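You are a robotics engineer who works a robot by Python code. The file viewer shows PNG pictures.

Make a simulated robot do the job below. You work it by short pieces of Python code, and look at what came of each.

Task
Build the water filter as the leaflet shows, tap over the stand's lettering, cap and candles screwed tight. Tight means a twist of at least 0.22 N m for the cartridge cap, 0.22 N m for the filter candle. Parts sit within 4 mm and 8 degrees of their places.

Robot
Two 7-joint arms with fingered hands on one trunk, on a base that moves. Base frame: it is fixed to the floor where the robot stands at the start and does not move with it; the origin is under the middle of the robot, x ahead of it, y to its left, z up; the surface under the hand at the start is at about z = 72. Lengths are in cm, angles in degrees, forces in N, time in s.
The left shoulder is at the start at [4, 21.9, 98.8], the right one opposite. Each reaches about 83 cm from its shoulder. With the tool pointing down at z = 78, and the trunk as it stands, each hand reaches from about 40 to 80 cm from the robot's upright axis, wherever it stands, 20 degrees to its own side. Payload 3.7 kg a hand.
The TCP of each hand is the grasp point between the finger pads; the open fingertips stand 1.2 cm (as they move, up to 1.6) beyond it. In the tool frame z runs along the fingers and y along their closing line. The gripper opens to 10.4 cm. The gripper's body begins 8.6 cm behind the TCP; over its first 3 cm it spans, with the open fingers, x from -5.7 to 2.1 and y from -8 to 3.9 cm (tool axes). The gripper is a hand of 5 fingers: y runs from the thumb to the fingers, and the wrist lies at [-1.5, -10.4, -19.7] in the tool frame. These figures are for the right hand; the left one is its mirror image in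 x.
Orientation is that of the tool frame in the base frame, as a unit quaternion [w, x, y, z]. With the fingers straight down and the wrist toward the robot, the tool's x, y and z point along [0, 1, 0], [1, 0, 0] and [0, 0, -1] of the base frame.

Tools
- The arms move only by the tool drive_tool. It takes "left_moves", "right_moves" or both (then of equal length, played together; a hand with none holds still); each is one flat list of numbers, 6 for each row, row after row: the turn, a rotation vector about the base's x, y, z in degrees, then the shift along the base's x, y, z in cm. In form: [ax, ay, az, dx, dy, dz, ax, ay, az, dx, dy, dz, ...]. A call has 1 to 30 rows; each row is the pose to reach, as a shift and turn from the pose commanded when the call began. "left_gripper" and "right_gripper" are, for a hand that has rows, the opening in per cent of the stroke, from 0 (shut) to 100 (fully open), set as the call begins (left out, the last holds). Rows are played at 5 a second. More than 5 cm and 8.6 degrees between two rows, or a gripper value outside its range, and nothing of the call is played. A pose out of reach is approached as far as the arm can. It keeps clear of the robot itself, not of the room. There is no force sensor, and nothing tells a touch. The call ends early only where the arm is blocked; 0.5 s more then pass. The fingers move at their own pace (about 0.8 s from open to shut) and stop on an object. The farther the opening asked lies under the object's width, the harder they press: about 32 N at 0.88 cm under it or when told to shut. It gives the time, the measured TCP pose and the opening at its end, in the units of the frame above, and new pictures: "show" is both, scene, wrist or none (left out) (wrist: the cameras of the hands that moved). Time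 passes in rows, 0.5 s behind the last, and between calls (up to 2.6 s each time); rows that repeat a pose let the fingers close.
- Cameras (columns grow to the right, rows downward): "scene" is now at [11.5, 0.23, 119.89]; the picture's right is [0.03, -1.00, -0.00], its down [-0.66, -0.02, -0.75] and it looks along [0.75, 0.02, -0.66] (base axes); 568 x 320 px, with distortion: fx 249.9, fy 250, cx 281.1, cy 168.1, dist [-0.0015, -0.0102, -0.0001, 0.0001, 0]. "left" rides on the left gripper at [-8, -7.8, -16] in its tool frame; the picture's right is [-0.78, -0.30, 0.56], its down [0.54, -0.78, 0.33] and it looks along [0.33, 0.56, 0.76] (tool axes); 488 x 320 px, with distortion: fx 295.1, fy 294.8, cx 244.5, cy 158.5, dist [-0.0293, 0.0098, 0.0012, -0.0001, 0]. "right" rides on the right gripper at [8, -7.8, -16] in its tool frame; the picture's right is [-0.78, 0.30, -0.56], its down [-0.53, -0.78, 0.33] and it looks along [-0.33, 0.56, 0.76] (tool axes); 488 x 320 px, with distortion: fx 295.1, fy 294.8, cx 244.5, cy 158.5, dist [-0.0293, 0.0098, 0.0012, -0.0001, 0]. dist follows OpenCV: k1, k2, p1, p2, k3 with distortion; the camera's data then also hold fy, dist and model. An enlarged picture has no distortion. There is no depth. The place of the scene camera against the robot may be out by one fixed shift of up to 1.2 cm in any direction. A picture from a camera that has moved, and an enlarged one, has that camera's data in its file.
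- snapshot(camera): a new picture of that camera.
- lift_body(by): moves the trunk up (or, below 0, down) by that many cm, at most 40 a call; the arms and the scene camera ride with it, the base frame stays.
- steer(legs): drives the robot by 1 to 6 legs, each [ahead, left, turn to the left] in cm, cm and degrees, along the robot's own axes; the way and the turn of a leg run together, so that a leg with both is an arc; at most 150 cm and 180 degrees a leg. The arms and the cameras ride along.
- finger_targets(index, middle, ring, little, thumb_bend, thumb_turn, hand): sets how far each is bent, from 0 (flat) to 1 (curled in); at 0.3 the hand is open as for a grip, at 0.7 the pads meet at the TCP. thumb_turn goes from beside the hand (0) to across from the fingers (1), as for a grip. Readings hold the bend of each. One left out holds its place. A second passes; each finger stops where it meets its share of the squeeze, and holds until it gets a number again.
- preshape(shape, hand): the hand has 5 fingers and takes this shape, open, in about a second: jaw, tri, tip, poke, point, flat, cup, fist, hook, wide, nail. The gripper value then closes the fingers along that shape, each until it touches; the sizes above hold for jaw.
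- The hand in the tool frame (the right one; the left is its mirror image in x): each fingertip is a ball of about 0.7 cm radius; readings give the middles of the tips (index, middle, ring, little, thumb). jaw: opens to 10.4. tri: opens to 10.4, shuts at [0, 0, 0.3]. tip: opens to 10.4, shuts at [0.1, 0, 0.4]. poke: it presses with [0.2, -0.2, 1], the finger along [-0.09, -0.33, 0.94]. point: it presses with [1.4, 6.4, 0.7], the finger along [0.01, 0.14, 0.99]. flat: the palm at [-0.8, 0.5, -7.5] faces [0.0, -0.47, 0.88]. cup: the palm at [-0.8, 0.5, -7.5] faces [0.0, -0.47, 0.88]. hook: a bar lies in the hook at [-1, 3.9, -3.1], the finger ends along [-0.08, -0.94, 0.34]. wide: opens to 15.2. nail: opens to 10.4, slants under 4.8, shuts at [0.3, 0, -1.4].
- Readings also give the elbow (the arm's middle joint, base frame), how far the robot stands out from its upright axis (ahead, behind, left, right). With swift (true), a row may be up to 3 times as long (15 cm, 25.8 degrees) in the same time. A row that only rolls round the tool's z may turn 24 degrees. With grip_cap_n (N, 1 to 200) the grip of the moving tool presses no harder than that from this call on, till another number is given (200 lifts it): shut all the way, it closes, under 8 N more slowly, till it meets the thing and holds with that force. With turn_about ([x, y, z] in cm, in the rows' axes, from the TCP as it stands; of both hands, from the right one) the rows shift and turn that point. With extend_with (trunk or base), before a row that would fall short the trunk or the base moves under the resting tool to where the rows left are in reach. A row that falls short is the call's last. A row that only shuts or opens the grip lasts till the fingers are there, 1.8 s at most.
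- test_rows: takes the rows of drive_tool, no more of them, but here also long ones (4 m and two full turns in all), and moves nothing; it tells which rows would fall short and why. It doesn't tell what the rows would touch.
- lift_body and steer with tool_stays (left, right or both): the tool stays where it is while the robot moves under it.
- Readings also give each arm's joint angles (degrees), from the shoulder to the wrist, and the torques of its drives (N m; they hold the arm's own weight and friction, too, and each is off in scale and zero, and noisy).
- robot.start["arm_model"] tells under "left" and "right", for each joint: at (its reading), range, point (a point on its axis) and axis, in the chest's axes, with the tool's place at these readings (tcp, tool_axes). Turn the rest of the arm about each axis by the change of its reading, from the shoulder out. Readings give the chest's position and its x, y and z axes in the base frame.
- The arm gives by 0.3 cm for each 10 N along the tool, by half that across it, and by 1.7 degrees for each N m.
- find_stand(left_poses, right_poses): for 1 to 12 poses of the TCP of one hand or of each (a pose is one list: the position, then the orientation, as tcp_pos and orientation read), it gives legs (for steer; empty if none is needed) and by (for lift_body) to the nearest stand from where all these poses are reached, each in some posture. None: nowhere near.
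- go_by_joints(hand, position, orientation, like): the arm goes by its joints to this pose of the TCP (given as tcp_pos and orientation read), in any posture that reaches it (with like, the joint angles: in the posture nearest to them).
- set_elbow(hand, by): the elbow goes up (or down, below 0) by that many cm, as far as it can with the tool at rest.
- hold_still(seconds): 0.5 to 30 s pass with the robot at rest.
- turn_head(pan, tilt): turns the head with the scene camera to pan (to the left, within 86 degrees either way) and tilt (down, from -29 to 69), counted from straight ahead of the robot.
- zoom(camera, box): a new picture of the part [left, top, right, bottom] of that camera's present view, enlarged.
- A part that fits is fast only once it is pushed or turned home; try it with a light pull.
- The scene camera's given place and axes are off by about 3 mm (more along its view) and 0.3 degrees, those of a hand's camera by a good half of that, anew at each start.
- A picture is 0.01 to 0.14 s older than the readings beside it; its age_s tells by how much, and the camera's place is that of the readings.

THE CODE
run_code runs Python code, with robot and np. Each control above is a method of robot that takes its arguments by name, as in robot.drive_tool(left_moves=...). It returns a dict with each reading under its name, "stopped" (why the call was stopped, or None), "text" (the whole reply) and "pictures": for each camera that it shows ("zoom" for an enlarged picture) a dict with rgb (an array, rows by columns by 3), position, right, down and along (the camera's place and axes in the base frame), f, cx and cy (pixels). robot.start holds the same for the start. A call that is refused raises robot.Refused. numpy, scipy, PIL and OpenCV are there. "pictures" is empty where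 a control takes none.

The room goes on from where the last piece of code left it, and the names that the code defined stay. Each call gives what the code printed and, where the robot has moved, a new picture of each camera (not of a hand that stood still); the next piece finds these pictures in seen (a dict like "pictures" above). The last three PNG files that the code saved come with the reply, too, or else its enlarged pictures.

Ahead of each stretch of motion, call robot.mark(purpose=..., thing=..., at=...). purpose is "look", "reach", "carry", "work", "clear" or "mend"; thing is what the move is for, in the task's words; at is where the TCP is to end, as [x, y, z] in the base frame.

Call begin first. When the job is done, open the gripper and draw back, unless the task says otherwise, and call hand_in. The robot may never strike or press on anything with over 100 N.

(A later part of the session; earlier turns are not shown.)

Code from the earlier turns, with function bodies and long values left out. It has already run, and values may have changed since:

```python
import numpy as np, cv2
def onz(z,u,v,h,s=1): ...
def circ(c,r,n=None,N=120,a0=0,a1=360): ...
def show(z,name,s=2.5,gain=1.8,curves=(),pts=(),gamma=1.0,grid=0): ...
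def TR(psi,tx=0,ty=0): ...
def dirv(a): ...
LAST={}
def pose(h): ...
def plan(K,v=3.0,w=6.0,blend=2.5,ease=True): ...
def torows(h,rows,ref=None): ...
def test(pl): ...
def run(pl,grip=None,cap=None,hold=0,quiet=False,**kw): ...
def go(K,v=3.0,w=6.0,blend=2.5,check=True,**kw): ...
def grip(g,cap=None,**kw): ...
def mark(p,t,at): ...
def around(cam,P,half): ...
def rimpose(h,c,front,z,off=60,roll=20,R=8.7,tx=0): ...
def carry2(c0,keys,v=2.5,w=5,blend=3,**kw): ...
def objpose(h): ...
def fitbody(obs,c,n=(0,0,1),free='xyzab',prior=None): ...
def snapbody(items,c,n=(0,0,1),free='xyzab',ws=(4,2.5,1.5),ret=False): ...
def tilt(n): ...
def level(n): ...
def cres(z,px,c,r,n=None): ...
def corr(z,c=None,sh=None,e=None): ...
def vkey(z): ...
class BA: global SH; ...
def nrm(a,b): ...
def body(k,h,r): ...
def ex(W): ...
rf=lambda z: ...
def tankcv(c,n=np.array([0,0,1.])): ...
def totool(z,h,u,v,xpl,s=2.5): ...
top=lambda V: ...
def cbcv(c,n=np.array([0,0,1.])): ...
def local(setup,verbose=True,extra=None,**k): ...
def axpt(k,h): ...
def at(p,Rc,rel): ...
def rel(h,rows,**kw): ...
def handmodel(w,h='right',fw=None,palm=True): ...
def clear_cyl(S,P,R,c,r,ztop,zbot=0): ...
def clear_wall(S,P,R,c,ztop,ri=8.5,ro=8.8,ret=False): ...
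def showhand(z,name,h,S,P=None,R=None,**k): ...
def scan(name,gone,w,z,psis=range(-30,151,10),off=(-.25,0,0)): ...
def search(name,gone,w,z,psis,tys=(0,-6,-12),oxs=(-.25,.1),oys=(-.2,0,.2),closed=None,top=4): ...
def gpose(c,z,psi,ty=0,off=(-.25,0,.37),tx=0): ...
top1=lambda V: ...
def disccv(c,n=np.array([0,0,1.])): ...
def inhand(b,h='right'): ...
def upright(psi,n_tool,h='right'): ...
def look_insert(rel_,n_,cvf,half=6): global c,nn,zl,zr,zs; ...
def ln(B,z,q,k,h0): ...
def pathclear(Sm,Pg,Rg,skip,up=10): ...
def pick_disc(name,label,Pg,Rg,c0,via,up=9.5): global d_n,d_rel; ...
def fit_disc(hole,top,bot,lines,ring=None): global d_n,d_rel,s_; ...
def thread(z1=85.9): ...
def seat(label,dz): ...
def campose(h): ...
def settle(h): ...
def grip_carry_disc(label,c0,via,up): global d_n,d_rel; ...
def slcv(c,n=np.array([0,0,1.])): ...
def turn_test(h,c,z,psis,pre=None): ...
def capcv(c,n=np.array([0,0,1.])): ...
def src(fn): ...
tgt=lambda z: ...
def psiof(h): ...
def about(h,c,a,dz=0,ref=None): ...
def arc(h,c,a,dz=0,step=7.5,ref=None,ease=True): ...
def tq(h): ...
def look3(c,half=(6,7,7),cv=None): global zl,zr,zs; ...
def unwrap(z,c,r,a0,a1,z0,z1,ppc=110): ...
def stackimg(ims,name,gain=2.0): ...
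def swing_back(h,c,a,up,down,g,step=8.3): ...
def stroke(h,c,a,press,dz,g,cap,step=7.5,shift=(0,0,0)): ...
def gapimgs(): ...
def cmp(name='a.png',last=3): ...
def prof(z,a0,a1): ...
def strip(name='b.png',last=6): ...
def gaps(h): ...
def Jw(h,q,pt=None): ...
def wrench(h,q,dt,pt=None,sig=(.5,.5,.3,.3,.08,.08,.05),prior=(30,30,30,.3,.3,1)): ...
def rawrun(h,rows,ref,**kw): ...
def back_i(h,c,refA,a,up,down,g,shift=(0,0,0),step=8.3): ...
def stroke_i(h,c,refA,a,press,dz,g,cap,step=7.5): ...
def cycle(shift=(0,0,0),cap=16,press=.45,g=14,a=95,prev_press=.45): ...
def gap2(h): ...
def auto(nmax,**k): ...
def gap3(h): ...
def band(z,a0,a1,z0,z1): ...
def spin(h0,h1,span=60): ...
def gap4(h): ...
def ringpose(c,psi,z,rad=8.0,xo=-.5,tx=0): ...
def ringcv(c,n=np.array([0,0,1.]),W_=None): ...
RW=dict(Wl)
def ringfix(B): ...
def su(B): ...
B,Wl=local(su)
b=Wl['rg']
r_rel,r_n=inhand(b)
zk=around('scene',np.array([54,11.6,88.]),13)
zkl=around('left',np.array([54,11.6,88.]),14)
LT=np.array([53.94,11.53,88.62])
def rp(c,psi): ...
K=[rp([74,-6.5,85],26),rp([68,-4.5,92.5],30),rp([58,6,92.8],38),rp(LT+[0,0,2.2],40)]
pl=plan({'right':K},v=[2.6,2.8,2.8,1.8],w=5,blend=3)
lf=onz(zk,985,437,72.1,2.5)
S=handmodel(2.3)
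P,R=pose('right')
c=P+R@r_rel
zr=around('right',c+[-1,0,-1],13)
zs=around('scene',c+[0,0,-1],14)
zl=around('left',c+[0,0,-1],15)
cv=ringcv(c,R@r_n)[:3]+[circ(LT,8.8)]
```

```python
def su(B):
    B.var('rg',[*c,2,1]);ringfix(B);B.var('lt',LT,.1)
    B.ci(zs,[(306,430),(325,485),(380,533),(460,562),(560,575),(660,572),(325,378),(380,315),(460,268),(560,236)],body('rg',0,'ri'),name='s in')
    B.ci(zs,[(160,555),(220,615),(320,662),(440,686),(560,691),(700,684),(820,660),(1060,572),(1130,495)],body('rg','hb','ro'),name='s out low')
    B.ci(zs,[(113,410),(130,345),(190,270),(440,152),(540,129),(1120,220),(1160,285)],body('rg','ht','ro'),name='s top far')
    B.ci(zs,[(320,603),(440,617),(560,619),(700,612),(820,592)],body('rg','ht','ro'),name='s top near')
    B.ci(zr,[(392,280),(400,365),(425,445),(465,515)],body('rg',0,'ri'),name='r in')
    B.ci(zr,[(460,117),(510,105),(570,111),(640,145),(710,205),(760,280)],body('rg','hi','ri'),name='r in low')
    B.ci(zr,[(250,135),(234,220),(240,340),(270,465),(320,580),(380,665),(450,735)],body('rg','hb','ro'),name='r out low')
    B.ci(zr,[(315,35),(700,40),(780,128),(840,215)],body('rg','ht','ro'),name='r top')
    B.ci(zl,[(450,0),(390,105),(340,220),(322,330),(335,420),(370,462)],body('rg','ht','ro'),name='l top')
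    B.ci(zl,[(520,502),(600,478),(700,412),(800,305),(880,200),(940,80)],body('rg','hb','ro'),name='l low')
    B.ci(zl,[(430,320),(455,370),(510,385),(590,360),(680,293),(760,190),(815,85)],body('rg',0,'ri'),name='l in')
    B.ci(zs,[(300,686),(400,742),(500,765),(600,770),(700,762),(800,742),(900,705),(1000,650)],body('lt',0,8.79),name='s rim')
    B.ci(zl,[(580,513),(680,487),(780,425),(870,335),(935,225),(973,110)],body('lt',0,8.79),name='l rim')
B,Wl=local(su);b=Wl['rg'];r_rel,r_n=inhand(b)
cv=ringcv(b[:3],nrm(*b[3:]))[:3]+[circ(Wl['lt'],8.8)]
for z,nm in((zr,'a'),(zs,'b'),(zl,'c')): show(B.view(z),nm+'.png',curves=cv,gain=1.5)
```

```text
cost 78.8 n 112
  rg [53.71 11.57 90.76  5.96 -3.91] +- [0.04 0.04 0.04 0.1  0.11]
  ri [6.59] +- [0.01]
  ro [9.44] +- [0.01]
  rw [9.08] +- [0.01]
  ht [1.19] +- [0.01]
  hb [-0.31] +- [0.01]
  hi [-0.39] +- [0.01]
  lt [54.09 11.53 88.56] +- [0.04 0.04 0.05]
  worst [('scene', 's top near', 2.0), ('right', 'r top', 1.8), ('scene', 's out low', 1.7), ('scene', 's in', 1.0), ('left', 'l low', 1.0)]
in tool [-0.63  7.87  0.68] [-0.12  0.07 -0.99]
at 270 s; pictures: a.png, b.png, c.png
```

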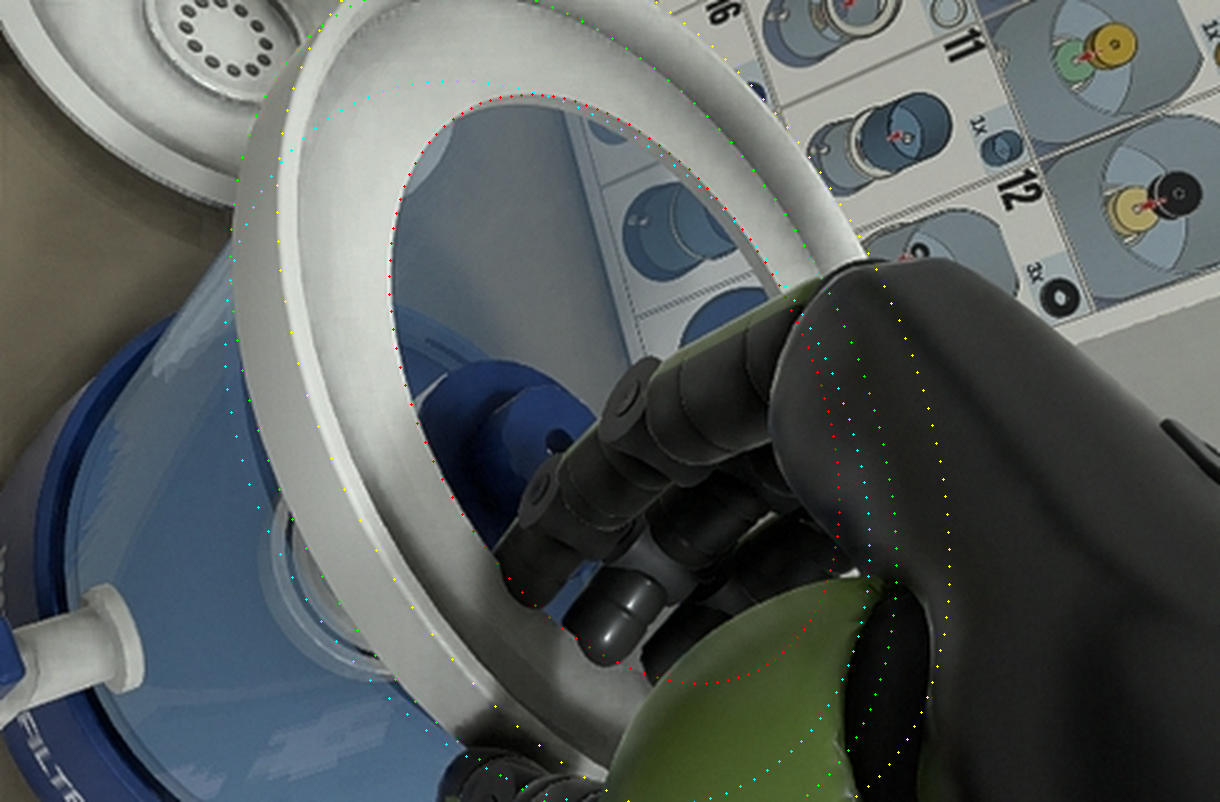

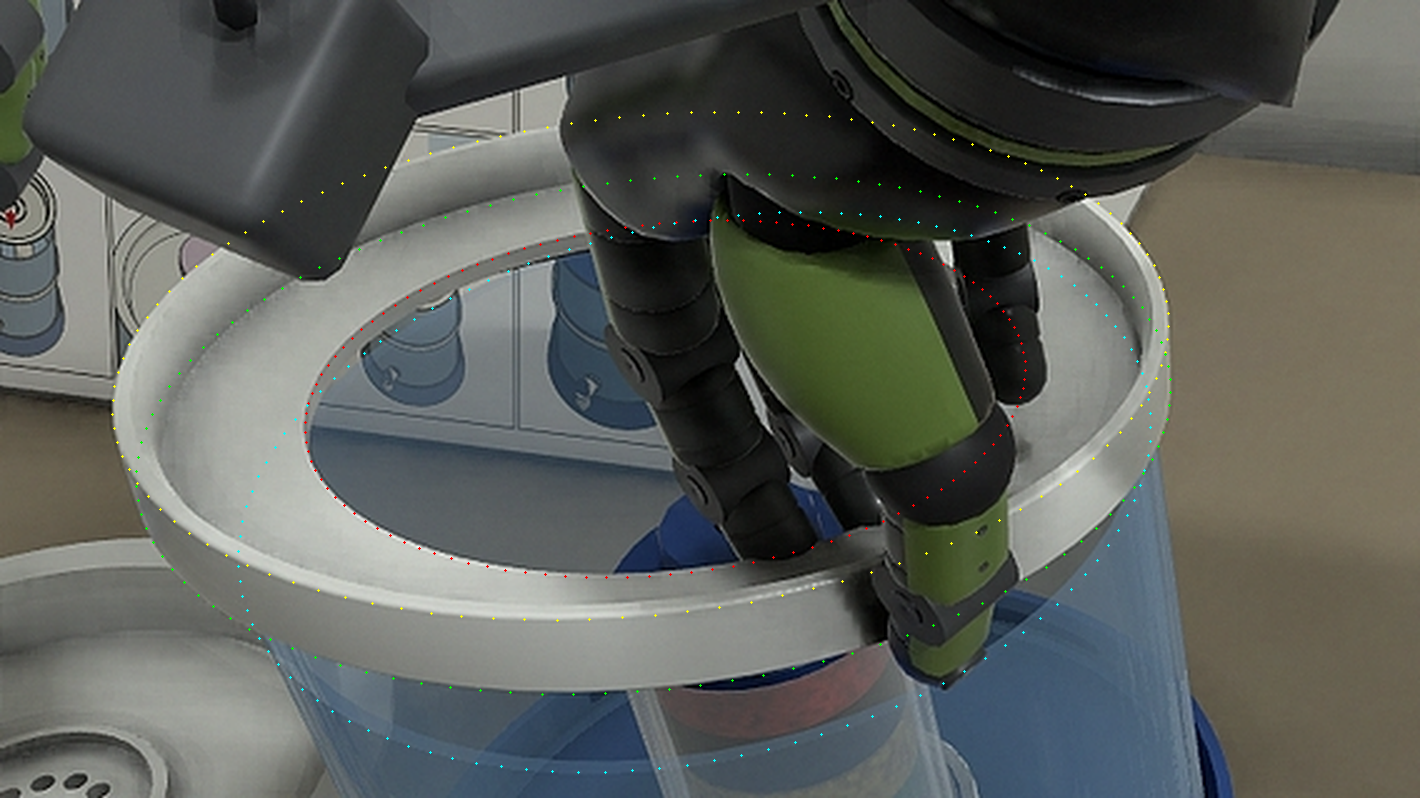

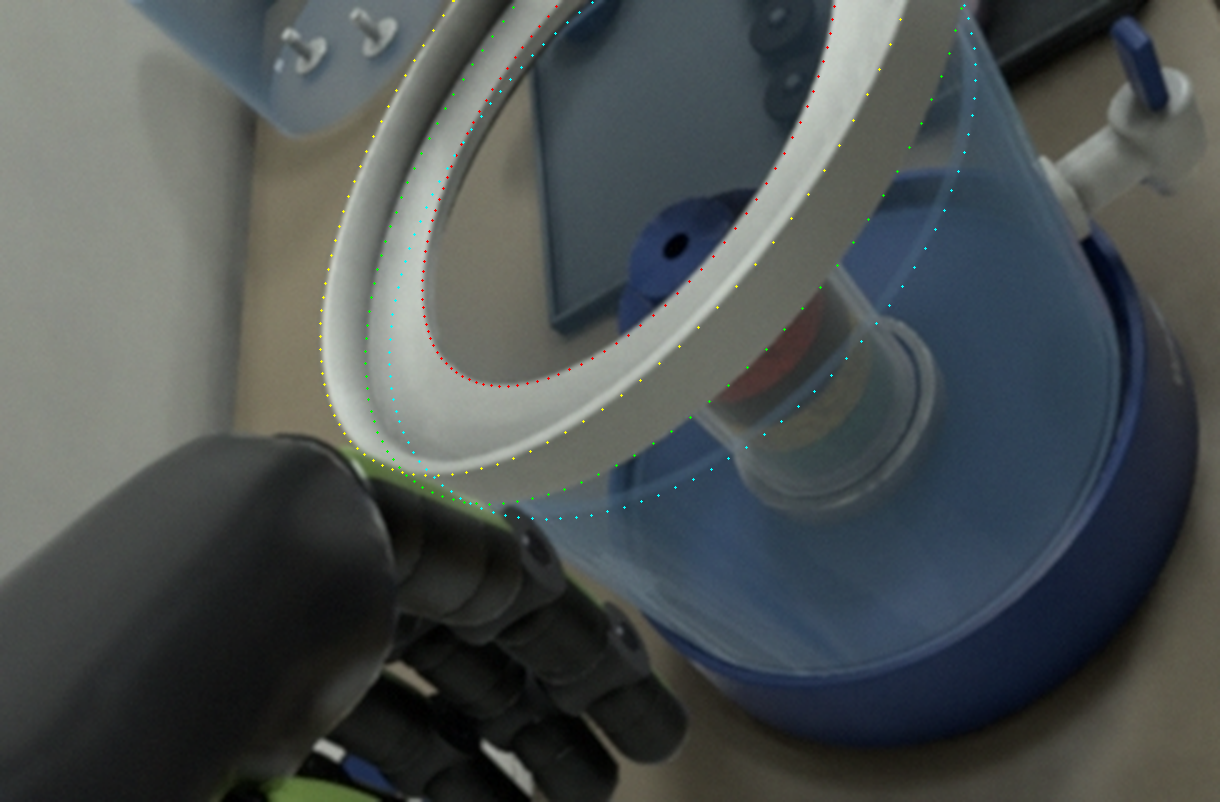

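```python
LT=np.array([54.06,11.53,88.6])
P,R=pose('right');Rn=level(nrm(*b[3:]))@R
mark('carry','white ring',at(LT+[0,0,.35],Rn,r_rel)[0])
r=go({'right':[at(LT+[0,0,1.95],Rn,r_rel),at(LT+[0,0,1.25],Rn,r_rel)]},v=[.6,.4],w=2.5,blend=1.5)
P,R=pose('right');c=P+R@r_rel;print(c,tilt(R@r_n),LAST['right_fingertips'])
zr=around('right',c+[-1,0,-1],13);zs=around('scene',c+[0,0,-1],14);zl=around('left',c+[0,0,-1],15)
cv=ringcv(c,R@r_n)[:3]+[circ(LT,8.8)]
for z,nm in((zr,'a'),(zs,'b'),(zl,'c')): show(z,nm+'.png',curves=cv,gain=1.5)
```

```text
t 271.2 stopped None base [3.87, -0.94, -13.9] chest [4.06, -0.7, 98.84]
  right [47.48  7.1  90.  ] z [ 0.13 -0.05 -0.99] psi 40.4 w 2.14 bend [0.61, 0.62, 0.62, 0.66, 0.6, 1.0] q [106.1, 0.6, -86.7, 97.2, 72.1, -66.6, 47.7]
[53.95 11.68 89.93] [-0.04  0.09] [[0.69, 1.87, 0.36], [-1.09, 1.7, 0.38], [-2.82, 1.78, -0.03], [-4.23, 1.56, -1.18], [0.08, -1.93, 0.3]]
at 271 s; pictures: scene, right, a.png, b.png, c.png
```

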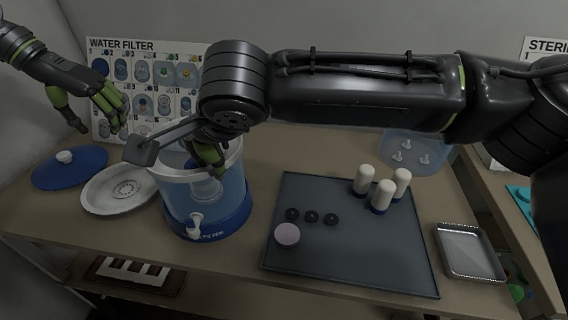

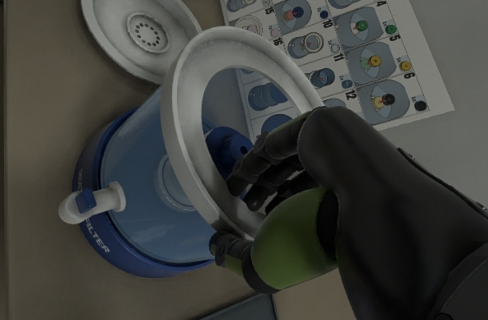

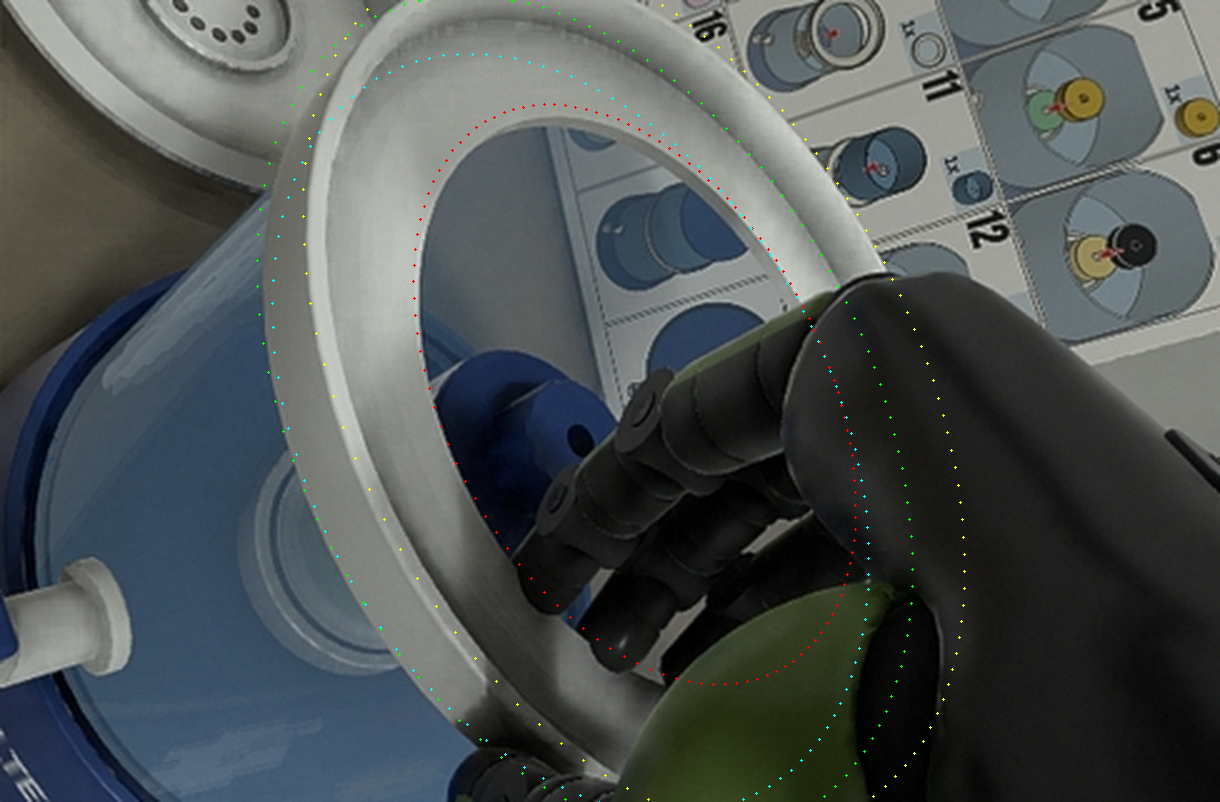

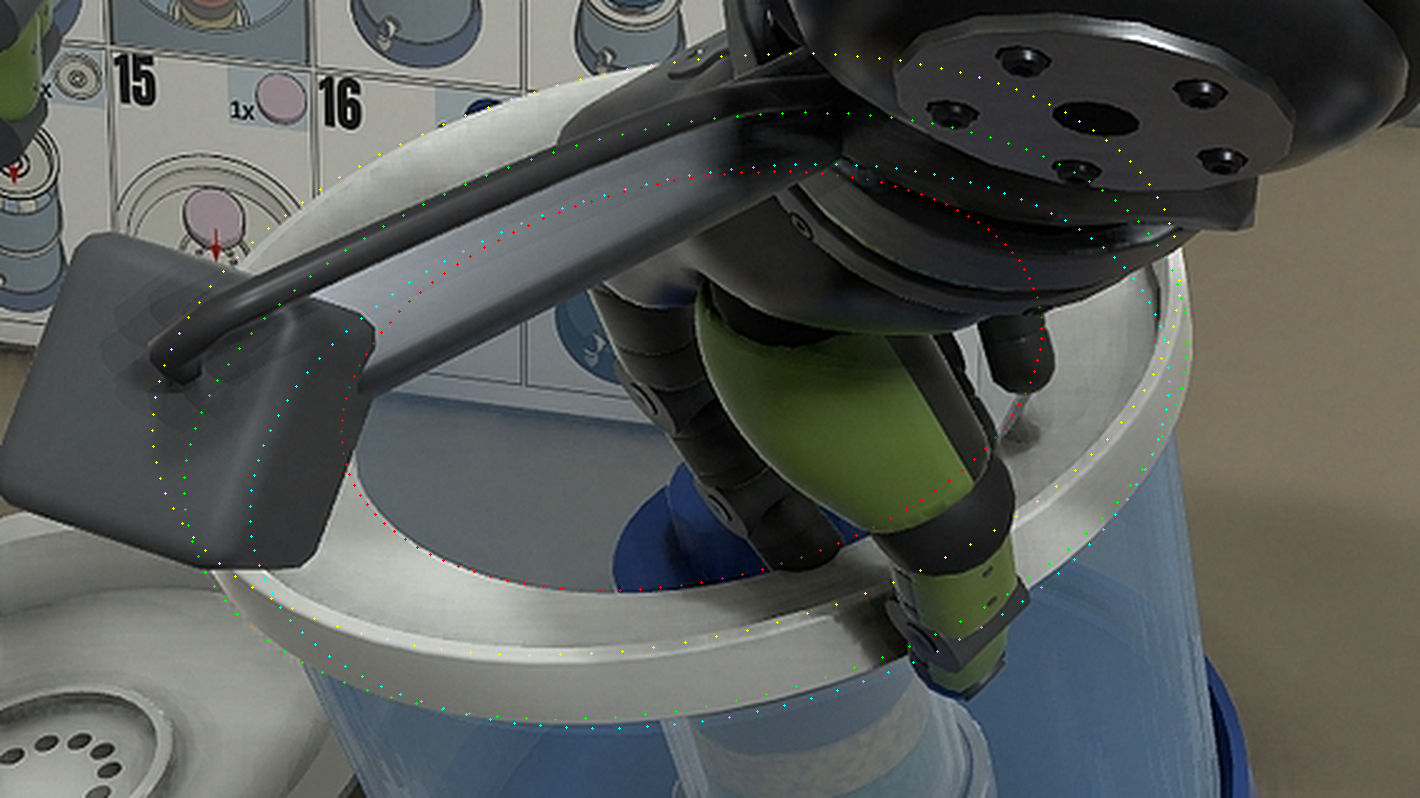

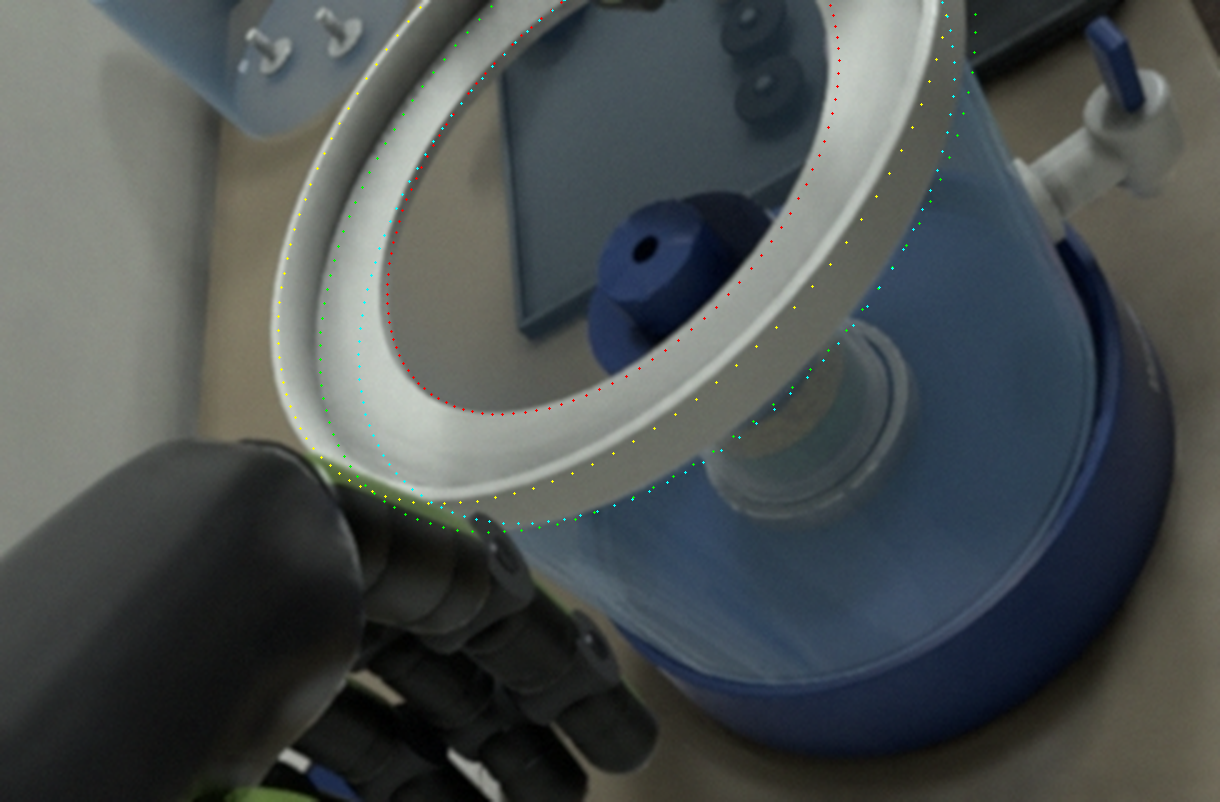

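```python
def su(B):
    B.var('rg',[*c,0,0]);ringfix(B)
    B.ci(zs,[(357,475),(400,530),(470,569),(560,588),(660,589),(750,575)],body('rg',0,'ri'),name='s in')
    B.ci(zs,[(250,620),(320,672),(420,706),(560,722),(700,714),(820,688),(1060,562),(1140,480),(1180,410)],body('rg','hb','ro'),name='s out low')
    B.ci(zs,[(290,225),(380,157),(500,104),(620,71)],body('rg','ht','ro'),name='s top far')
    B.ci(zr,[(421,290),(429,375),(455,455),(495,525)],body('rg',0,'ri'),name='r in')
    B.ci(zr,[(490,141),(540,128),(600,133),(670,168),(740,228),(790,295)],body('rg','hi','ri'),name='r in low')
    B.ci(zr,[(275,190),(264,280),(276,400),(310,510),(360,605),(420,685)],body('rg','hb','ro'),name='r out low')
    B.ci(zr,[(345,62),(390,10),(700,35),(780,118),(850,215)],body('rg','ht','ro'),name='r top')
    B.ci(zl,[(420,0),(350,95),(292,215),(272,330),(285,415),(325,468)],body('rg','ht','ro'),name='l top')
    B.ci(zl,[(520,526),(600,508),(700,456),(800,368),(880,273),(935,170),(962,70)],body('rg','hb','ro'),name='l low')
    B.ci(zl,[(385,330),(420,392),(490,413),(580,394),(680,331),(770,230),(820,110)],body('rg',0,'ri'),name='l in')
    B.var('lb',[54.06,11.53,77.55],[.05,.05,.05]);B.var('rr',3.62,.03)
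    B.ci(zr,[(275,475),(255,540),(270,605),(315,650),(370,665)],body('lb',0,'rr'),name='r seat')
    B.ci(zl,[(715,480),(750,512),(800,513),(860,475),(900,410),(900,350)],body('lb',0,'rr'),name='l seat')
B,Wl=local(su);b=Wl['rg'];r_rel,r_n=inhand(b)
```

```text
cost 56.9 n 99
  rg [54.13 11.53 89.86 -0.64  0.2 ] +- [0.04 0.04 0.04 0.13 0.14]
  ri [6.58] +- [0.01]
  ro [9.44] +- [0.01]
  rw [9.08] +- [0.01]
  ht [1.19] +- [0.01]
  hb [-0.32] +- [0.01]
  hi [-0.39] +- [0.01]
  lb [54.03 11.45 77.56] +- [0.04 0.04 0.04]
  rr [3.58] +- [0.02]
  worst [('right', 'r top', 1.7), ('right', 'r seat', 1.4), ('right', 'r in low', 1.3), ('scene', 's top far', 1.2), ('left', 'l seat', 1.0)]
in tool [-0.85  7.91  0.78] [-0.11  0.06 -0.99]
at 271 s; pictures: none, as the robot has not moved
```

```python
r=rel('right',[(-.05,-.02,-.3),(-.07,-.03,-.65),(-.07,-.03,-.9),(-.07,-.03,-1.0)])
P,R=pose('right');c=P+R@r_rel;print(c,tilt(R@r_n))
c0=np.array([54.05,11.5,88.95])
zr=around('right',c+[-1,0,-1],13);zs=around('scene',c+[0,0,-1],14);zl=around('left',c+[0,0,-1],15)
cv=ringcv(c0)[:3]
for z,nm in((zr,'a'),(zs,'b'),(zl,'c')): show(z,nm+'.png',curves=cv,gain=1.5)
```

```text
t 272.3 stopped None base [3.87, -0.94, -13.9] chest [4.05, -0.7, 98.84]
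  right [47.53  7.04 88.91] z [ 0.13 -0.05 -0.99] psi 40.4 w 2.14 bend [0.61, 0.62, 0.62, 0.66, 0.6, 1.0] q [105.3, 0.7, -87.4, 98.1, 70.9, -66.2, 48.6]
  tq [13.2, 2.04, 6.68, -1.4, -0.66, 0.51, 0.02] tips [[0.69, 1.87, 0.36], [-1.09, 1.7, 0.38], [-2.82, 1.78, -0.03], [-4.23, 1.56, -1.18], [0.08, -1.93, 0.3]]
[54.18 11.47 88.78] [-0.69  0.1 ]
at 272 s; pictures: scene, right, a.png, b.png, c.png
```

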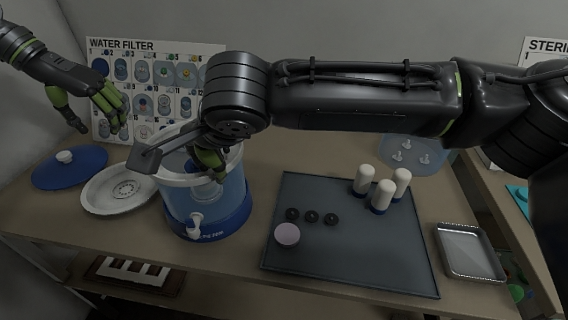

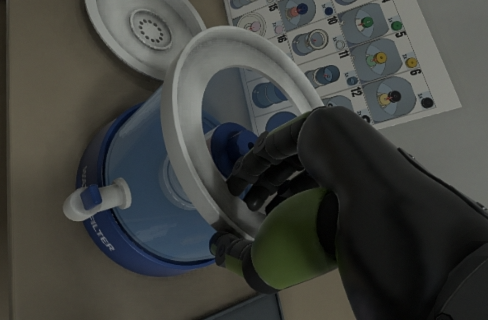

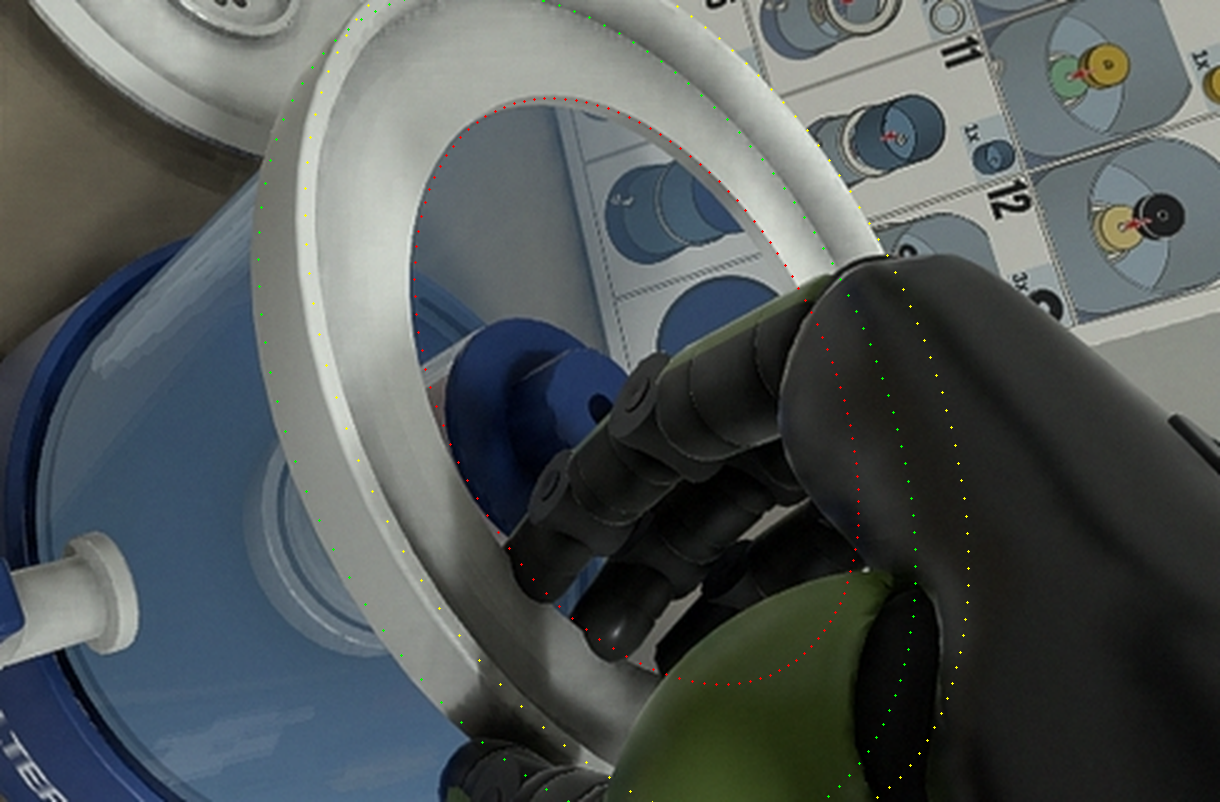

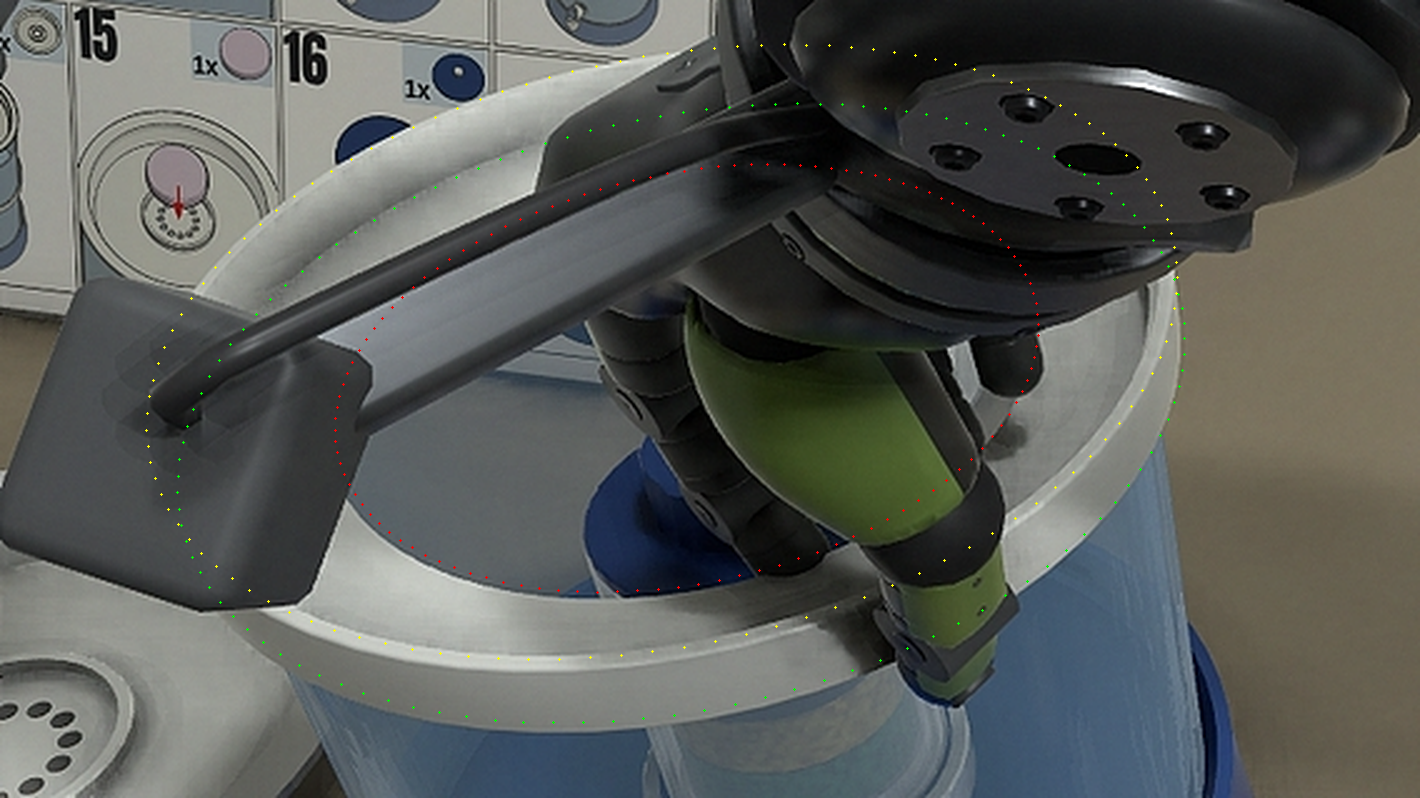

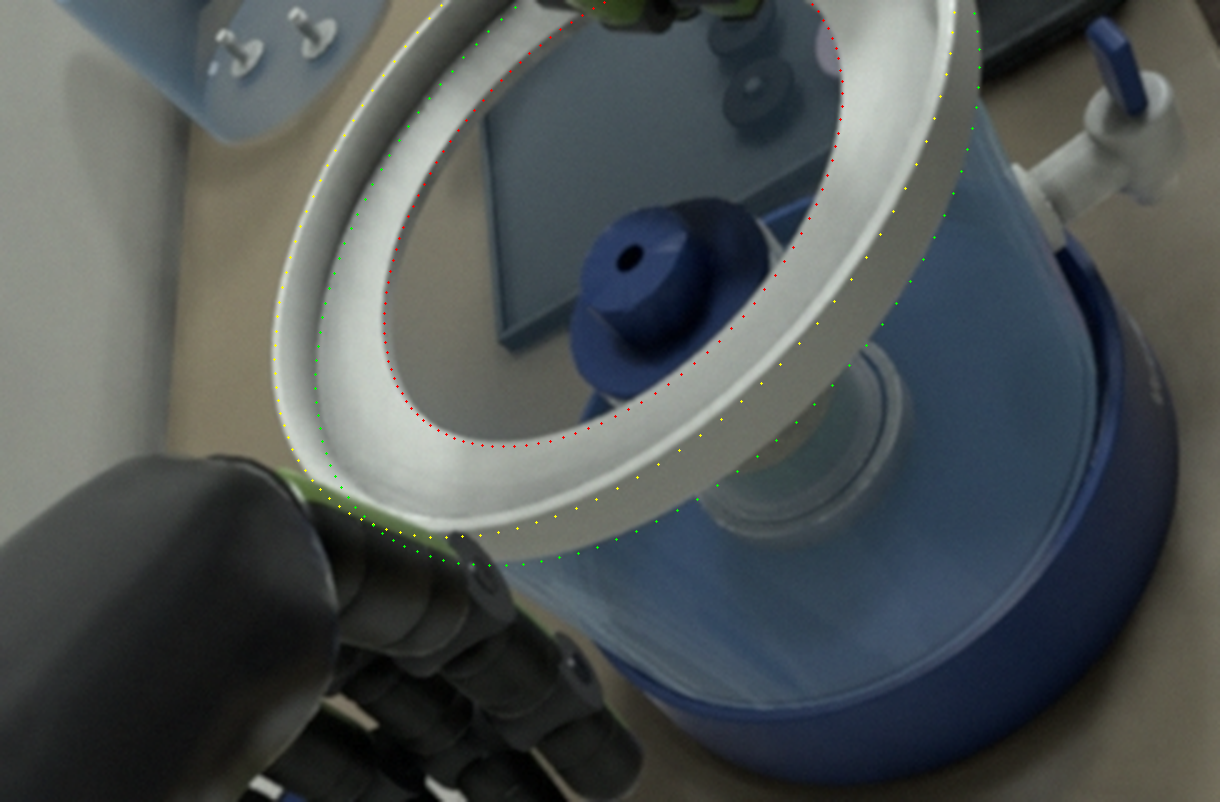

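```python
UC=np.array([54.05,11.5,88.95]);ZR=UC[2]+12.32
def wash_clear(h,rel_ang,tx,ty,w=3.6,zt=89.25+1.0):
    psi=0;a=rel_ang if h=='right' else -rel_ang
    st=UC+4.3*dirv(a);R=TR(psi,tx,ty if h=='right' else -ty);off=np.array([-.25 if h=='right' else .25,0,.37])
    P=np.array([st[0],st[1],zt])-R@off
    return clear_wall(handmodel(w,h),P,R,UC,ZR)
angs=list(range(-90,181,15));print('      ',' '.join('%5d'%a for a in angs))
for tx in(0,8,15):
    for ty in(-20,-10,0,10,20):
        print('%2d %3d'%(tx,ty),' '.join('%5.1f'%wash_clear('right',a,tx,ty) for a in angs))
```

```text
-90   -75   -60   -45   -30   -15     0    15    30    45    60    75    90   105   120   135   150   165   180
 0 -20  -0.3  -0.7  -1.0  -1.0  -1.0  -1.0  -1.0  -1.0  -1.4  -1.6  -1.8  -2.0  -2.0  -1.9  -1.9  -2.0  -1.9  -1.8  -2.0
 0 -10  -0.9  -0.9  -0.9  -0.9  -1.0  -1.0  -1.0  -0.9  -0.9  -0.8  -0.5  -0.3  -0.8  -1.1  -1.2  -1.3  -1.3  -1.2  -1.0
 0   0  -1.1  -1.2  -1.2  -1.1  -1.1  -1.0  -1.0  -1.0  -1.0  -0.6  -0.0   0.4   0.7   0.5   0.1  -0.3  -0.5  -0.7  -1.0
 0  10  -1.6  -1.4  -1.9  -1.8  -1.6  -1.5  -1.0  -1.0  -1.0  -0.4   0.3   0.9   0.3   0.2   0.7   0.0  -0.9  -1.7  -1.8
 0  20  -1.8  -1.6  -1.8  -2.1  -1.7  -2.0  -1.6  -1.1  -1.0  -0.3   0.5   0.3  -0.6  -0.5   0.2  -0.8  -1.9  -2.0  -1.9
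 8 -20  -0.5  -1.0  -0.9  -1.0  -0.9  -1.0  -1.5  -1.6  -1.6  -1.9  -1.8  -1.9  -2.1  -2.0  -1.8  -1.7  -1.7  -1.3  -0.8
 8 -10  -0.9  -1.0  -1.0  -1.1  -1.0  -0.9  -1.1  -1.2  -1.4  -1.3  -1.2  -0.9  -0.5  -0.3  -0.3  -0.3  -0.2  -0.2  -0.1
 8   0  -1.4  -1.7  -1.6  -1.6  -1.7  -1.4  -1.0  -1.0  -1.0  -1.0  -0.5   0.1   0.7   1.3   0.8   0.4   0.2   0.0   0.0
 8  10  -1.3  -1.6  -1.7  -2.1  -1.8  -1.8  -1.7  -1.1  -1.0  -0.9  -0.2   0.5   1.2   1.5   1.2   0.8   0.4  -0.4  -1.1
 8  20  -1.4  -1.3  -1.7  -2.1  -1.9  -2.1  -1.7  -1.7  -1.0  -0.8  -0.0   0.9   1.2   0.4   0.2   0.3  -0.8  -1.8  -1.9
15 -20  -0.7  -0.8  -1.0  -1.0  -1.2  -1.7  -1.6  -1.7  -1.9  -1.9  -2.1  -2.1  -2.1  -1.9  -1.6  -1.4  -1.0  -0.5   0.3
15 -10  -1.1  -1.0  -1.4  -1.6  -1.7  -1.7  -1.7  -1.7  -1.5  -1.5  -1.6  -1.5  -1.0  -0.3   0.2   0.5   0.4   0.5   0.6
15   0  -1.6  -1.8  -1.7  -1.7  -1.8  -1.7  -1.7  -1.7  -1.6  -1.4  -1.0  -0.4   0.3   1.0   1.3   1.0   0.8   0.7   0.7
15  10  -1.6  -1.8  -1.8  -1.7  -2.1  -2.0  -1.8  -1.7  -1.2  -0.9  -0.6   0.2   1.0   1.8   1.6   1.2   0.9   0.7  -0.2
15  20  -1.3  -1.6  -1.6  -1.8  -2.0  -2.0  -2.0  -1.8  -1.6  -1.0  -0.3   0.6   1.4   1.9   1.1   0.9   0.1  -1.0  -2.0
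at 272 s; pictures: none, as the robot has not moved
```

```python
print('      ',' '.join('%5d'%a for a in angs))
for tx in(-20,-15,-10,-5):
    for ty in(-10,0,10,20):
        print('%3d %3d'%(tx,ty),' '.join('%5.1f'%wash_clear('right',a,tx,ty) for a in angs))
print('candle')
KT=89.25+0.3+0.3+8.8
def cand_clear(h,rel_ang,w=3.4,depth=1.3,tx=0,ty=0,fw=None,ret=False,others=True):
    a=rel_ang if h=='right' else -rel_ang
    st=UC+4.3*dirv(a);R=TR(0,tx,ty if h=='right' else -ty);off=np.array([-.3 if h=='right' else .3,0,.37])
    P=np.array([st[0],st[1],KT-depth])-R@off;S=handmodel(w,h,fw)
    cw=clear_wall(S,P,R,UC,ZR)
    co=min(clear_cyl(S,P,R,UC+4.3*dirv(a+d),1.95,KT) for d in(120,240))
    return cw,co
angs2=list(range(-180,181,15));print('    ',' '.join('%5d'%a for a in angs2))
for w in(3.2,4.4):
  for depth in(.9,1.4):
    o=np.array([cand_clear('right',a,w,depth) for a in angs2])
    print('w',w,'depth',depth);print('wall',' '.join('%5.1f'%x for x in o[:,0]));print('othr',' '.join('%5.1f'%x for x in o[:,1]))
```

```text
-90   -75   -60   -45   -30   -15     0    15    30    45    60    75    90   105   120   135   150   165   180
-20 -10  -2.1  -1.4  -0.9  -1.1  -0.9  -0.9  -0.7  -0.7  -1.0  -1.0  -1.3  -2.2  -2.1  -2.2  -2.0  -1.8  -1.7  -1.9  -2.0
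-20   0  -1.9  -2.1  -1.9  -1.0  -1.0  -0.9  -0.9  -0.8  -0.8  -1.1  -0.7  -0.9  -1.9  -2.1  -2.1  -2.1  -1.6  -1.8  -1.9
-20  10  -1.9  -2.1  -2.2  -2.0  -1.4  -1.0  -1.1  -0.9  -0.7  -1.1  -0.9  -0.5  -0.9  -1.9  -2.0  -2.1  -1.8  -1.7  -1.8
-20  20  -1.7  -2.1  -2.1  -2.0  -1.7  -2.0  -1.0  -1.1  -1.0  -1.1  -0.9  -0.8  -0.5  -1.5  -2.1  -1.9  -1.8  -1.9  -1.9
-15 -10  -1.6  -0.8  -1.0  -1.1  -0.8  -0.9  -0.9  -0.9  -1.0  -0.9  -0.8  -1.8  -1.9  -2.2  -2.0  -1.9  -2.1  -1.8  -1.8
-15   0  -1.9  -2.2  -1.4  -0.9  -1.0  -0.9  -0.9  -0.9  -0.8  -0.9  -1.0  -0.6  -1.2  -2.0  -2.0  -1.9  -2.1  -2.0  -1.9
-15  10  -2.1  -1.8  -1.8  -2.2  -1.2  -1.0  -0.8  -1.1  -0.9  -0.6  -1.1  -0.7  -0.3  -1.1  -2.0  -2.0  -1.9  -2.0  -1.8
-15  20  -1.8  -1.8  -1.9  -2.0  -1.7  -1.8  -1.0  -1.0  -1.0  -0.8  -1.1  -0.9  -0.6  -0.8  -2.0  -2.0  -2.1  -1.8  -1.8
-10 -10  -0.8  -0.9  -1.0  -1.0  -1.0  -0.7  -0.7  -0.6  -0.4  -0.9  -0.5  -1.2  -2.0  -1.9  -1.9  -2.1  -2.1  -2.0  -1.8
-10   0  -1.9  -1.7  -1.0  -1.1  -1.0  -1.0  -0.8  -0.6  -0.3   0.0  -0.9  -0.6  -0.4  -1.2  -1.8  -1.9  -1.9  -1.8  -2.0
-10  10  -2.0  -2.2  -1.8  -2.0  -1.3  -1.0  -1.0  -0.6  -0.2  -0.3  -0.4  -1.1  -0.5  -0.2  -1.0  -1.8  -2.1  -1.9  -2.1
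-10  20  -2.0  -2.1  -1.9  -2.2  -1.7  -1.7  -1.1  -1.1  -1.1  -1.0  -0.6  -1.1  -0.8  -0.1  -1.2  -2.2  -2.1  -2.1  -2.1
 -5 -10  -0.7  -1.0  -0.9  -0.9  -1.0  -1.0  -0.9  -1.0  -0.8  -0.5  -0.2  -0.7  -1.3  -1.7  -1.7  -1.7  -1.7  -1.7  -1.7
 -5   0  -1.5  -1.2  -1.0  -1.0  -1.0  -1.0  -1.0  -1.0  -0.7  -0.2   0.2  -0.1   0.2  -0.3  -0.8  -1.2  -1.4  -1.5  -1.5
 -5  10  -1.9  -1.8  -1.9  -1.8  -1.6  -1.1  -0.9  -1.0  -0.6  -0.0   0.6  -0.3  -0.5   0.1  -0.0  -0.9  -1.8  -1.9  -2.0
 -5  20  -1.9  -2.0  -1.8  -2.2  -1.8  -1.8  -1.4  -1.0  -0.6  -0.3  -0.4  -0.6  -1.0  -0.4  -0.5  -1.6  -1.9  -2.1  -2.1
candle
      -180  -165  -150  -135  -120  -105   -90   -75   -60   -45   -30   -15     0    15    30    45    60    75    90   105   120   135   150   165   180
w 3.2 depth 0.9
wall  -0.2  -0.1   0.1   0.5  -0.1  -0.8  -0.9  -0.8  -0.9  -0.9  -0.9  -1.0  -1.0  -0.6  -0.3  -0.1   0.2   0.6   1.1   1.1   0.6   0.2  -0.0  -0.2  -0.2
othr   0.8   1.2   1.4   1.2   1.4   2.0   2.8   2.7   2.1   1.8   1.8   2.0   2.1   1.8   1.8   2.0   1.6   0.7   0.4   0.7   0.8   0.7   0.4   0.7   0.8
w 3.2 depth 1.4
wall  -0.2  -0.1   0.1   0.5  -0.3  -0.8  -0.9  -0.8  -0.9  -0.9  -0.9  -1.0  -1.0  -0.6  -0.6  -0.4   0.0   0.5   1.1   1.1   0.6   0.2  -0.1  -0.2  -0.2
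othr   0.6   1.1   1.2   1.2   1.4   2.0   2.7   2.6   2.0   1.6   1.6   1.9   2.0   1.6   1.6   1.9   1.5   0.6   0.1   0.5   0.6   0.6   0.1   0.5   0.6
w 4.4 depth 0.9
wall  -0.5  -0.4  -0.2   0.2  -0.2  -0.9  -0.8  -0.9  -1.0  -0.9  -0.9  -0.9  -0.9  -1.0  -0.7  -0.5  -0.1   0.4   0.9   0.9   0.4  -0.1  -0.3  -0.5  -0.5
othr   0.3   0.7   0.8   0.6   1.0   1.8   2.8   2.5   1.8   1.4   1.4   1.7   1.8   1.4   1.4   1.7   1.9   0.8   0.2   0.2   0.3   0.7   0.2   0.2   0.3
w 4.4 depth 1.4
wall  -0.6  -0.4  -0.2   0.2  -0.4  -0.9  -0.8  -0.9  -1.0  -0.9  -0.9  -0.9  -0.9  -1.0  -0.8  -0.6  -0.3   0.2   0.8   0.9   0.3  -0.1  -0.4  -0.5  -0.6
othr   0.1   0.5   0.8   0.6   1.0   1.7   2.7   2.4   1.7   1.2   1.1   1.5   1.7   1.2   1.1   1.5   1.9   0.7  -0.1  -0.0   0.1   0.5  -0.1  -0.0   0.1
at 272 s; pictures: none, as the robot has not moved
```

```python
import time
def hm2(w,h='right',flat=(),fw=None):
    S=handmodel(w,'right',fw);M=[(1.0,2.2,-7.7),(-1.2,2.2,-7.7),(-3.0,1.7,-8.0),(-4.7,.9,-8.8)];L=[8.8,9.5,9.0,7.8]
    for k in flat:
        S[9*k:9*k+9,:3]=np.array(M[k])+np.outer(np.linspace(0,L[k],9),[0,.88,.47]);S[9*k:9*k+9,3]=.9
    if h=='left':S[:,0]*=-1
    return S
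def cand_clear(rel_ang,w=4.0,depth=1.2,tx=0,ty=0,flat=(),h='right'):
    st=UC+4.3*dirv(rel_ang);R=TR(0,tx,ty);off=np.array([-.25,0,.37])
    P=np.array([st[0],st[1],KT-depth])-R@off;S=hm2(w,h,flat)
    return clear_wall(S,P,R,UC,ZR),min(clear_cyl(S,P,R,UC+4.3*dirv(rel_ang+d),1.95,KT) for d in(120,240))
angs2=list(range(0,360,15));print('          ',' '.join('%4d'%a for a in angs2))
for flat in((),(2,3)):
  for tx in(-10,0,10,18):
    for ty in(-25,-12,0,12):
        o=np.array([cand_clear(a,4.0,1.2,tx,ty,flat) for a in angs2])
        print('%d %3d %3d '%(len(flat),tx,ty),' '.join('%4.1f'%x if x>-.35 else '   .' for x in o[:,0]),' oth %.1f'%o[:,1].min())
```

```text
              0   15   30   45   60   75   90  105  120  135  150  165  180  195  210  225  240  255  270  285  300  315  330  345
0 -10 -25     .    .    .    .    .    .    .    .    .    .    .    .    .    .    . -0.3  0.5  0.5  0.2 -0.1 -0.2 -0.2 -0.2    .  oth 0.6
0 -10 -12     .    . -0.3 -0.2  0.0  0.3  0.1    .    .    .    .    .    .    .    .    .  0.2 -0.1    .    .    .    .    .    .  oth 0.8
0 -10   0     . -0.3 -0.2  0.1  0.4  0.8  0.9  0.2 -0.3    .    .    .    .    .    .    . -0.1    .    .    .    .    .    .    .  oth 0.4
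0 -10  12     .    . -0.0  0.2  0.6  1.1  1.6  0.8  0.1    .    .    .    .    .    .    .    .    .    .    .    .    .    .    .  oth -0.2
0   0 -25     .    .    .    .    .    .    .    .    .    .    .    .    . -0.3  0.0  0.6  1.0  0.4 -0.0    .    .    .    .    .  oth 0.6
0   0 -12     .    .    .    .    . -0.3  0.3  0.4 -0.0 -0.3    .    .    . -0.3  0.1  0.5  0.4 -0.3    .    .    .    .    .    .  oth 0.7
0   0   0     .    .    .    . -0.1  0.4  1.0  1.0  0.5  0.0 -0.2    .    . -0.3 -0.1  0.3 -0.3    .    .    .    .    .    .    .  oth 0.0
0   0  12     .    .    .    .  0.2  0.9  1.5  1.5  0.9  0.4 -0.0 -0.3    .    . -0.3 -0.3    .    .    .    .    .    .    .    .  oth -0.3
0  10 -25     .    .    .    .    .    .    .    . -0.1 -0.3 -0.3 -0.2 -0.0  0.3  0.7  1.2  1.0  0.3    .    .    .    .    .    .  oth 0.1
0  10 -12     .    .    .    .    .    . -0.1  0.6  0.5  0.3  0.1  0.1  0.2  0.4  0.7  1.0  0.3    .    .    .    .    .    .    .  oth 0.1
0  10   0     .    .    .    .    . -0.1  0.6  1.3  1.0  0.7  0.4  0.3  0.2  0.3  0.6  0.3    .    .    .    .    .    .    .    .  oth -0.2
0  10  12     .    .    .    .    .  0.4  1.2  1.8  1.3  0.9  0.5  0.3  0.2  0.3  0.2    .    .    .    .    .    .    .    .    .  oth -0.7
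0  18 -25     .    .    .    .    .    .    .    . -0.1  0.2  0.2  0.3  0.5  0.7  1.0  1.3  0.9  0.1    .    .    .    .    .    .  oth -0.3
0  18 -12     .    .    .    .    .    .    .  0.2  1.0  0.7  0.6  0.5  0.6  0.8  1.0  1.1  0.1    .    .    .    .    .    .    .  oth -0.4
0  18   0     .    .    .    .    .    .  0.3  1.1  1.3  1.0  0.8  0.7  0.7  0.8  1.0 -0.0    .    .    .    .    .    .    .    .  oth -0.4
0  18  12     .    .    .    .    .  0.1  0.9  1.7  1.5  1.1  0.9  0.8  0.7  0.7  0.0    .    .    .    .    .    .    .    .    .  oth -1.3
2 -10 -25     .    .    .    .    .    .    .    .    .    .    .    .    .    .    . -0.3  0.5  1.4  2.0  1.3  0.8  0.3 -0.1    .  oth 0.6
2 -10 -12     .    . -0.3 -0.2  0.0  0.3  0.1    .    .    .    .    .    .    .    .    .  0.2  1.0  1.7  1.0  0.5  0.0 -0.3    .  oth 0.8
2 -10   0     . -0.3 -0.2  0.1  0.4  0.8  0.9  0.2 -0.3    .    .    .    .    .    .    . -0.1  0.5  1.2  0.6  0.1 -0.3    .    .  oth 0.8
2 -10  12     .    . -0.0  0.2  0.6  0.7  0.4  0.6  0.1    .    .    .    .    .    .    .    . -0.1  0.5  0.1 -0.3    .    .    .  oth 0.8
2   0 -25     .    .    .    .    .    .    .    .    .    .    .    .    . -0.3  0.0  0.5  0.2  0.6  1.0  0.8  0.1 -0.3    .    .  oth 0.6
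2   0 -12     .    .    .    .    . -0.3  0.3 -0.1 -0.0 -0.3    .    .    . -0.3  0.1 -0.0  0.0  0.6  1.1  0.4 -0.1    .    .    .  oth 0.7
2   0   0     .    .    .    . -0.1  0.4 -0.1    .  0.1  0.0 -0.2    .    . -0.3 -0.1    .  0.0  0.6  0.5 -0.1 -0.3    .    .    .  oth 0.8
2   0  12     .    .    .    .  0.2 -0.2    .    .  0.1  0.4 -0.0 -0.3    .    .    .    . -0.1  0.5 -0.2    .    .    .    .    .  oth 0.7
2  10 -25     .    .    .    .    .    .    .    .    . -0.3 -0.3 -0.2 -0.0  0.3  0.4    .    . -0.3  0.2  0.1    .    .    .    .  oth 0.1
2  10 -12     .    .    .    .    .    .    .    .    .  0.3  0.1  0.1  0.2  0.4 -0.1    .    . -0.2  0.5 -0.3    .    .    .    .  oth 0.3
2  10   0     .    .    .    .    . -0.2    .    .    .  0.4  0.4  0.3  0.2  0.3    .    .    .  0.0 -0.1    .    .    .    .    .  oth 0.2
2  10  12     .    .    .    .    .    .    .    . -0.3  0.5  0.5  0.3  0.2 -0.3    .    .    .  0.1    .    .    .    .    .    .  oth -0.1
2  18 -25     .    .    .    .    .    .    .    .    .    .  0.2  0.3  0.5  0.7  0.1    .    .    . -0.3 -0.2    .    .    .    .  oth -0.3
2  18 -12     .    .    .    .    .    .    .    .    . -0.0  0.6  0.5  0.6  0.5 -0.3    .    .    .  0.1    .    .    .    .    .  oth -0.4
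2  18   0     .    .    .    .    .    .    .    .    .  0.2  0.8  0.7  0.7  0.2    .    .    . -0.3    .    .    .    .    .    .  oth -0.4
2  18  12     .    .    .    .    .    .    .    .    .  0.4  0.9  0.8  0.5    .    .    .    . -0.1    .    .    .    .    .    .  oth -0.5
at 272 s; pictures: none, as the robot has not moved
```

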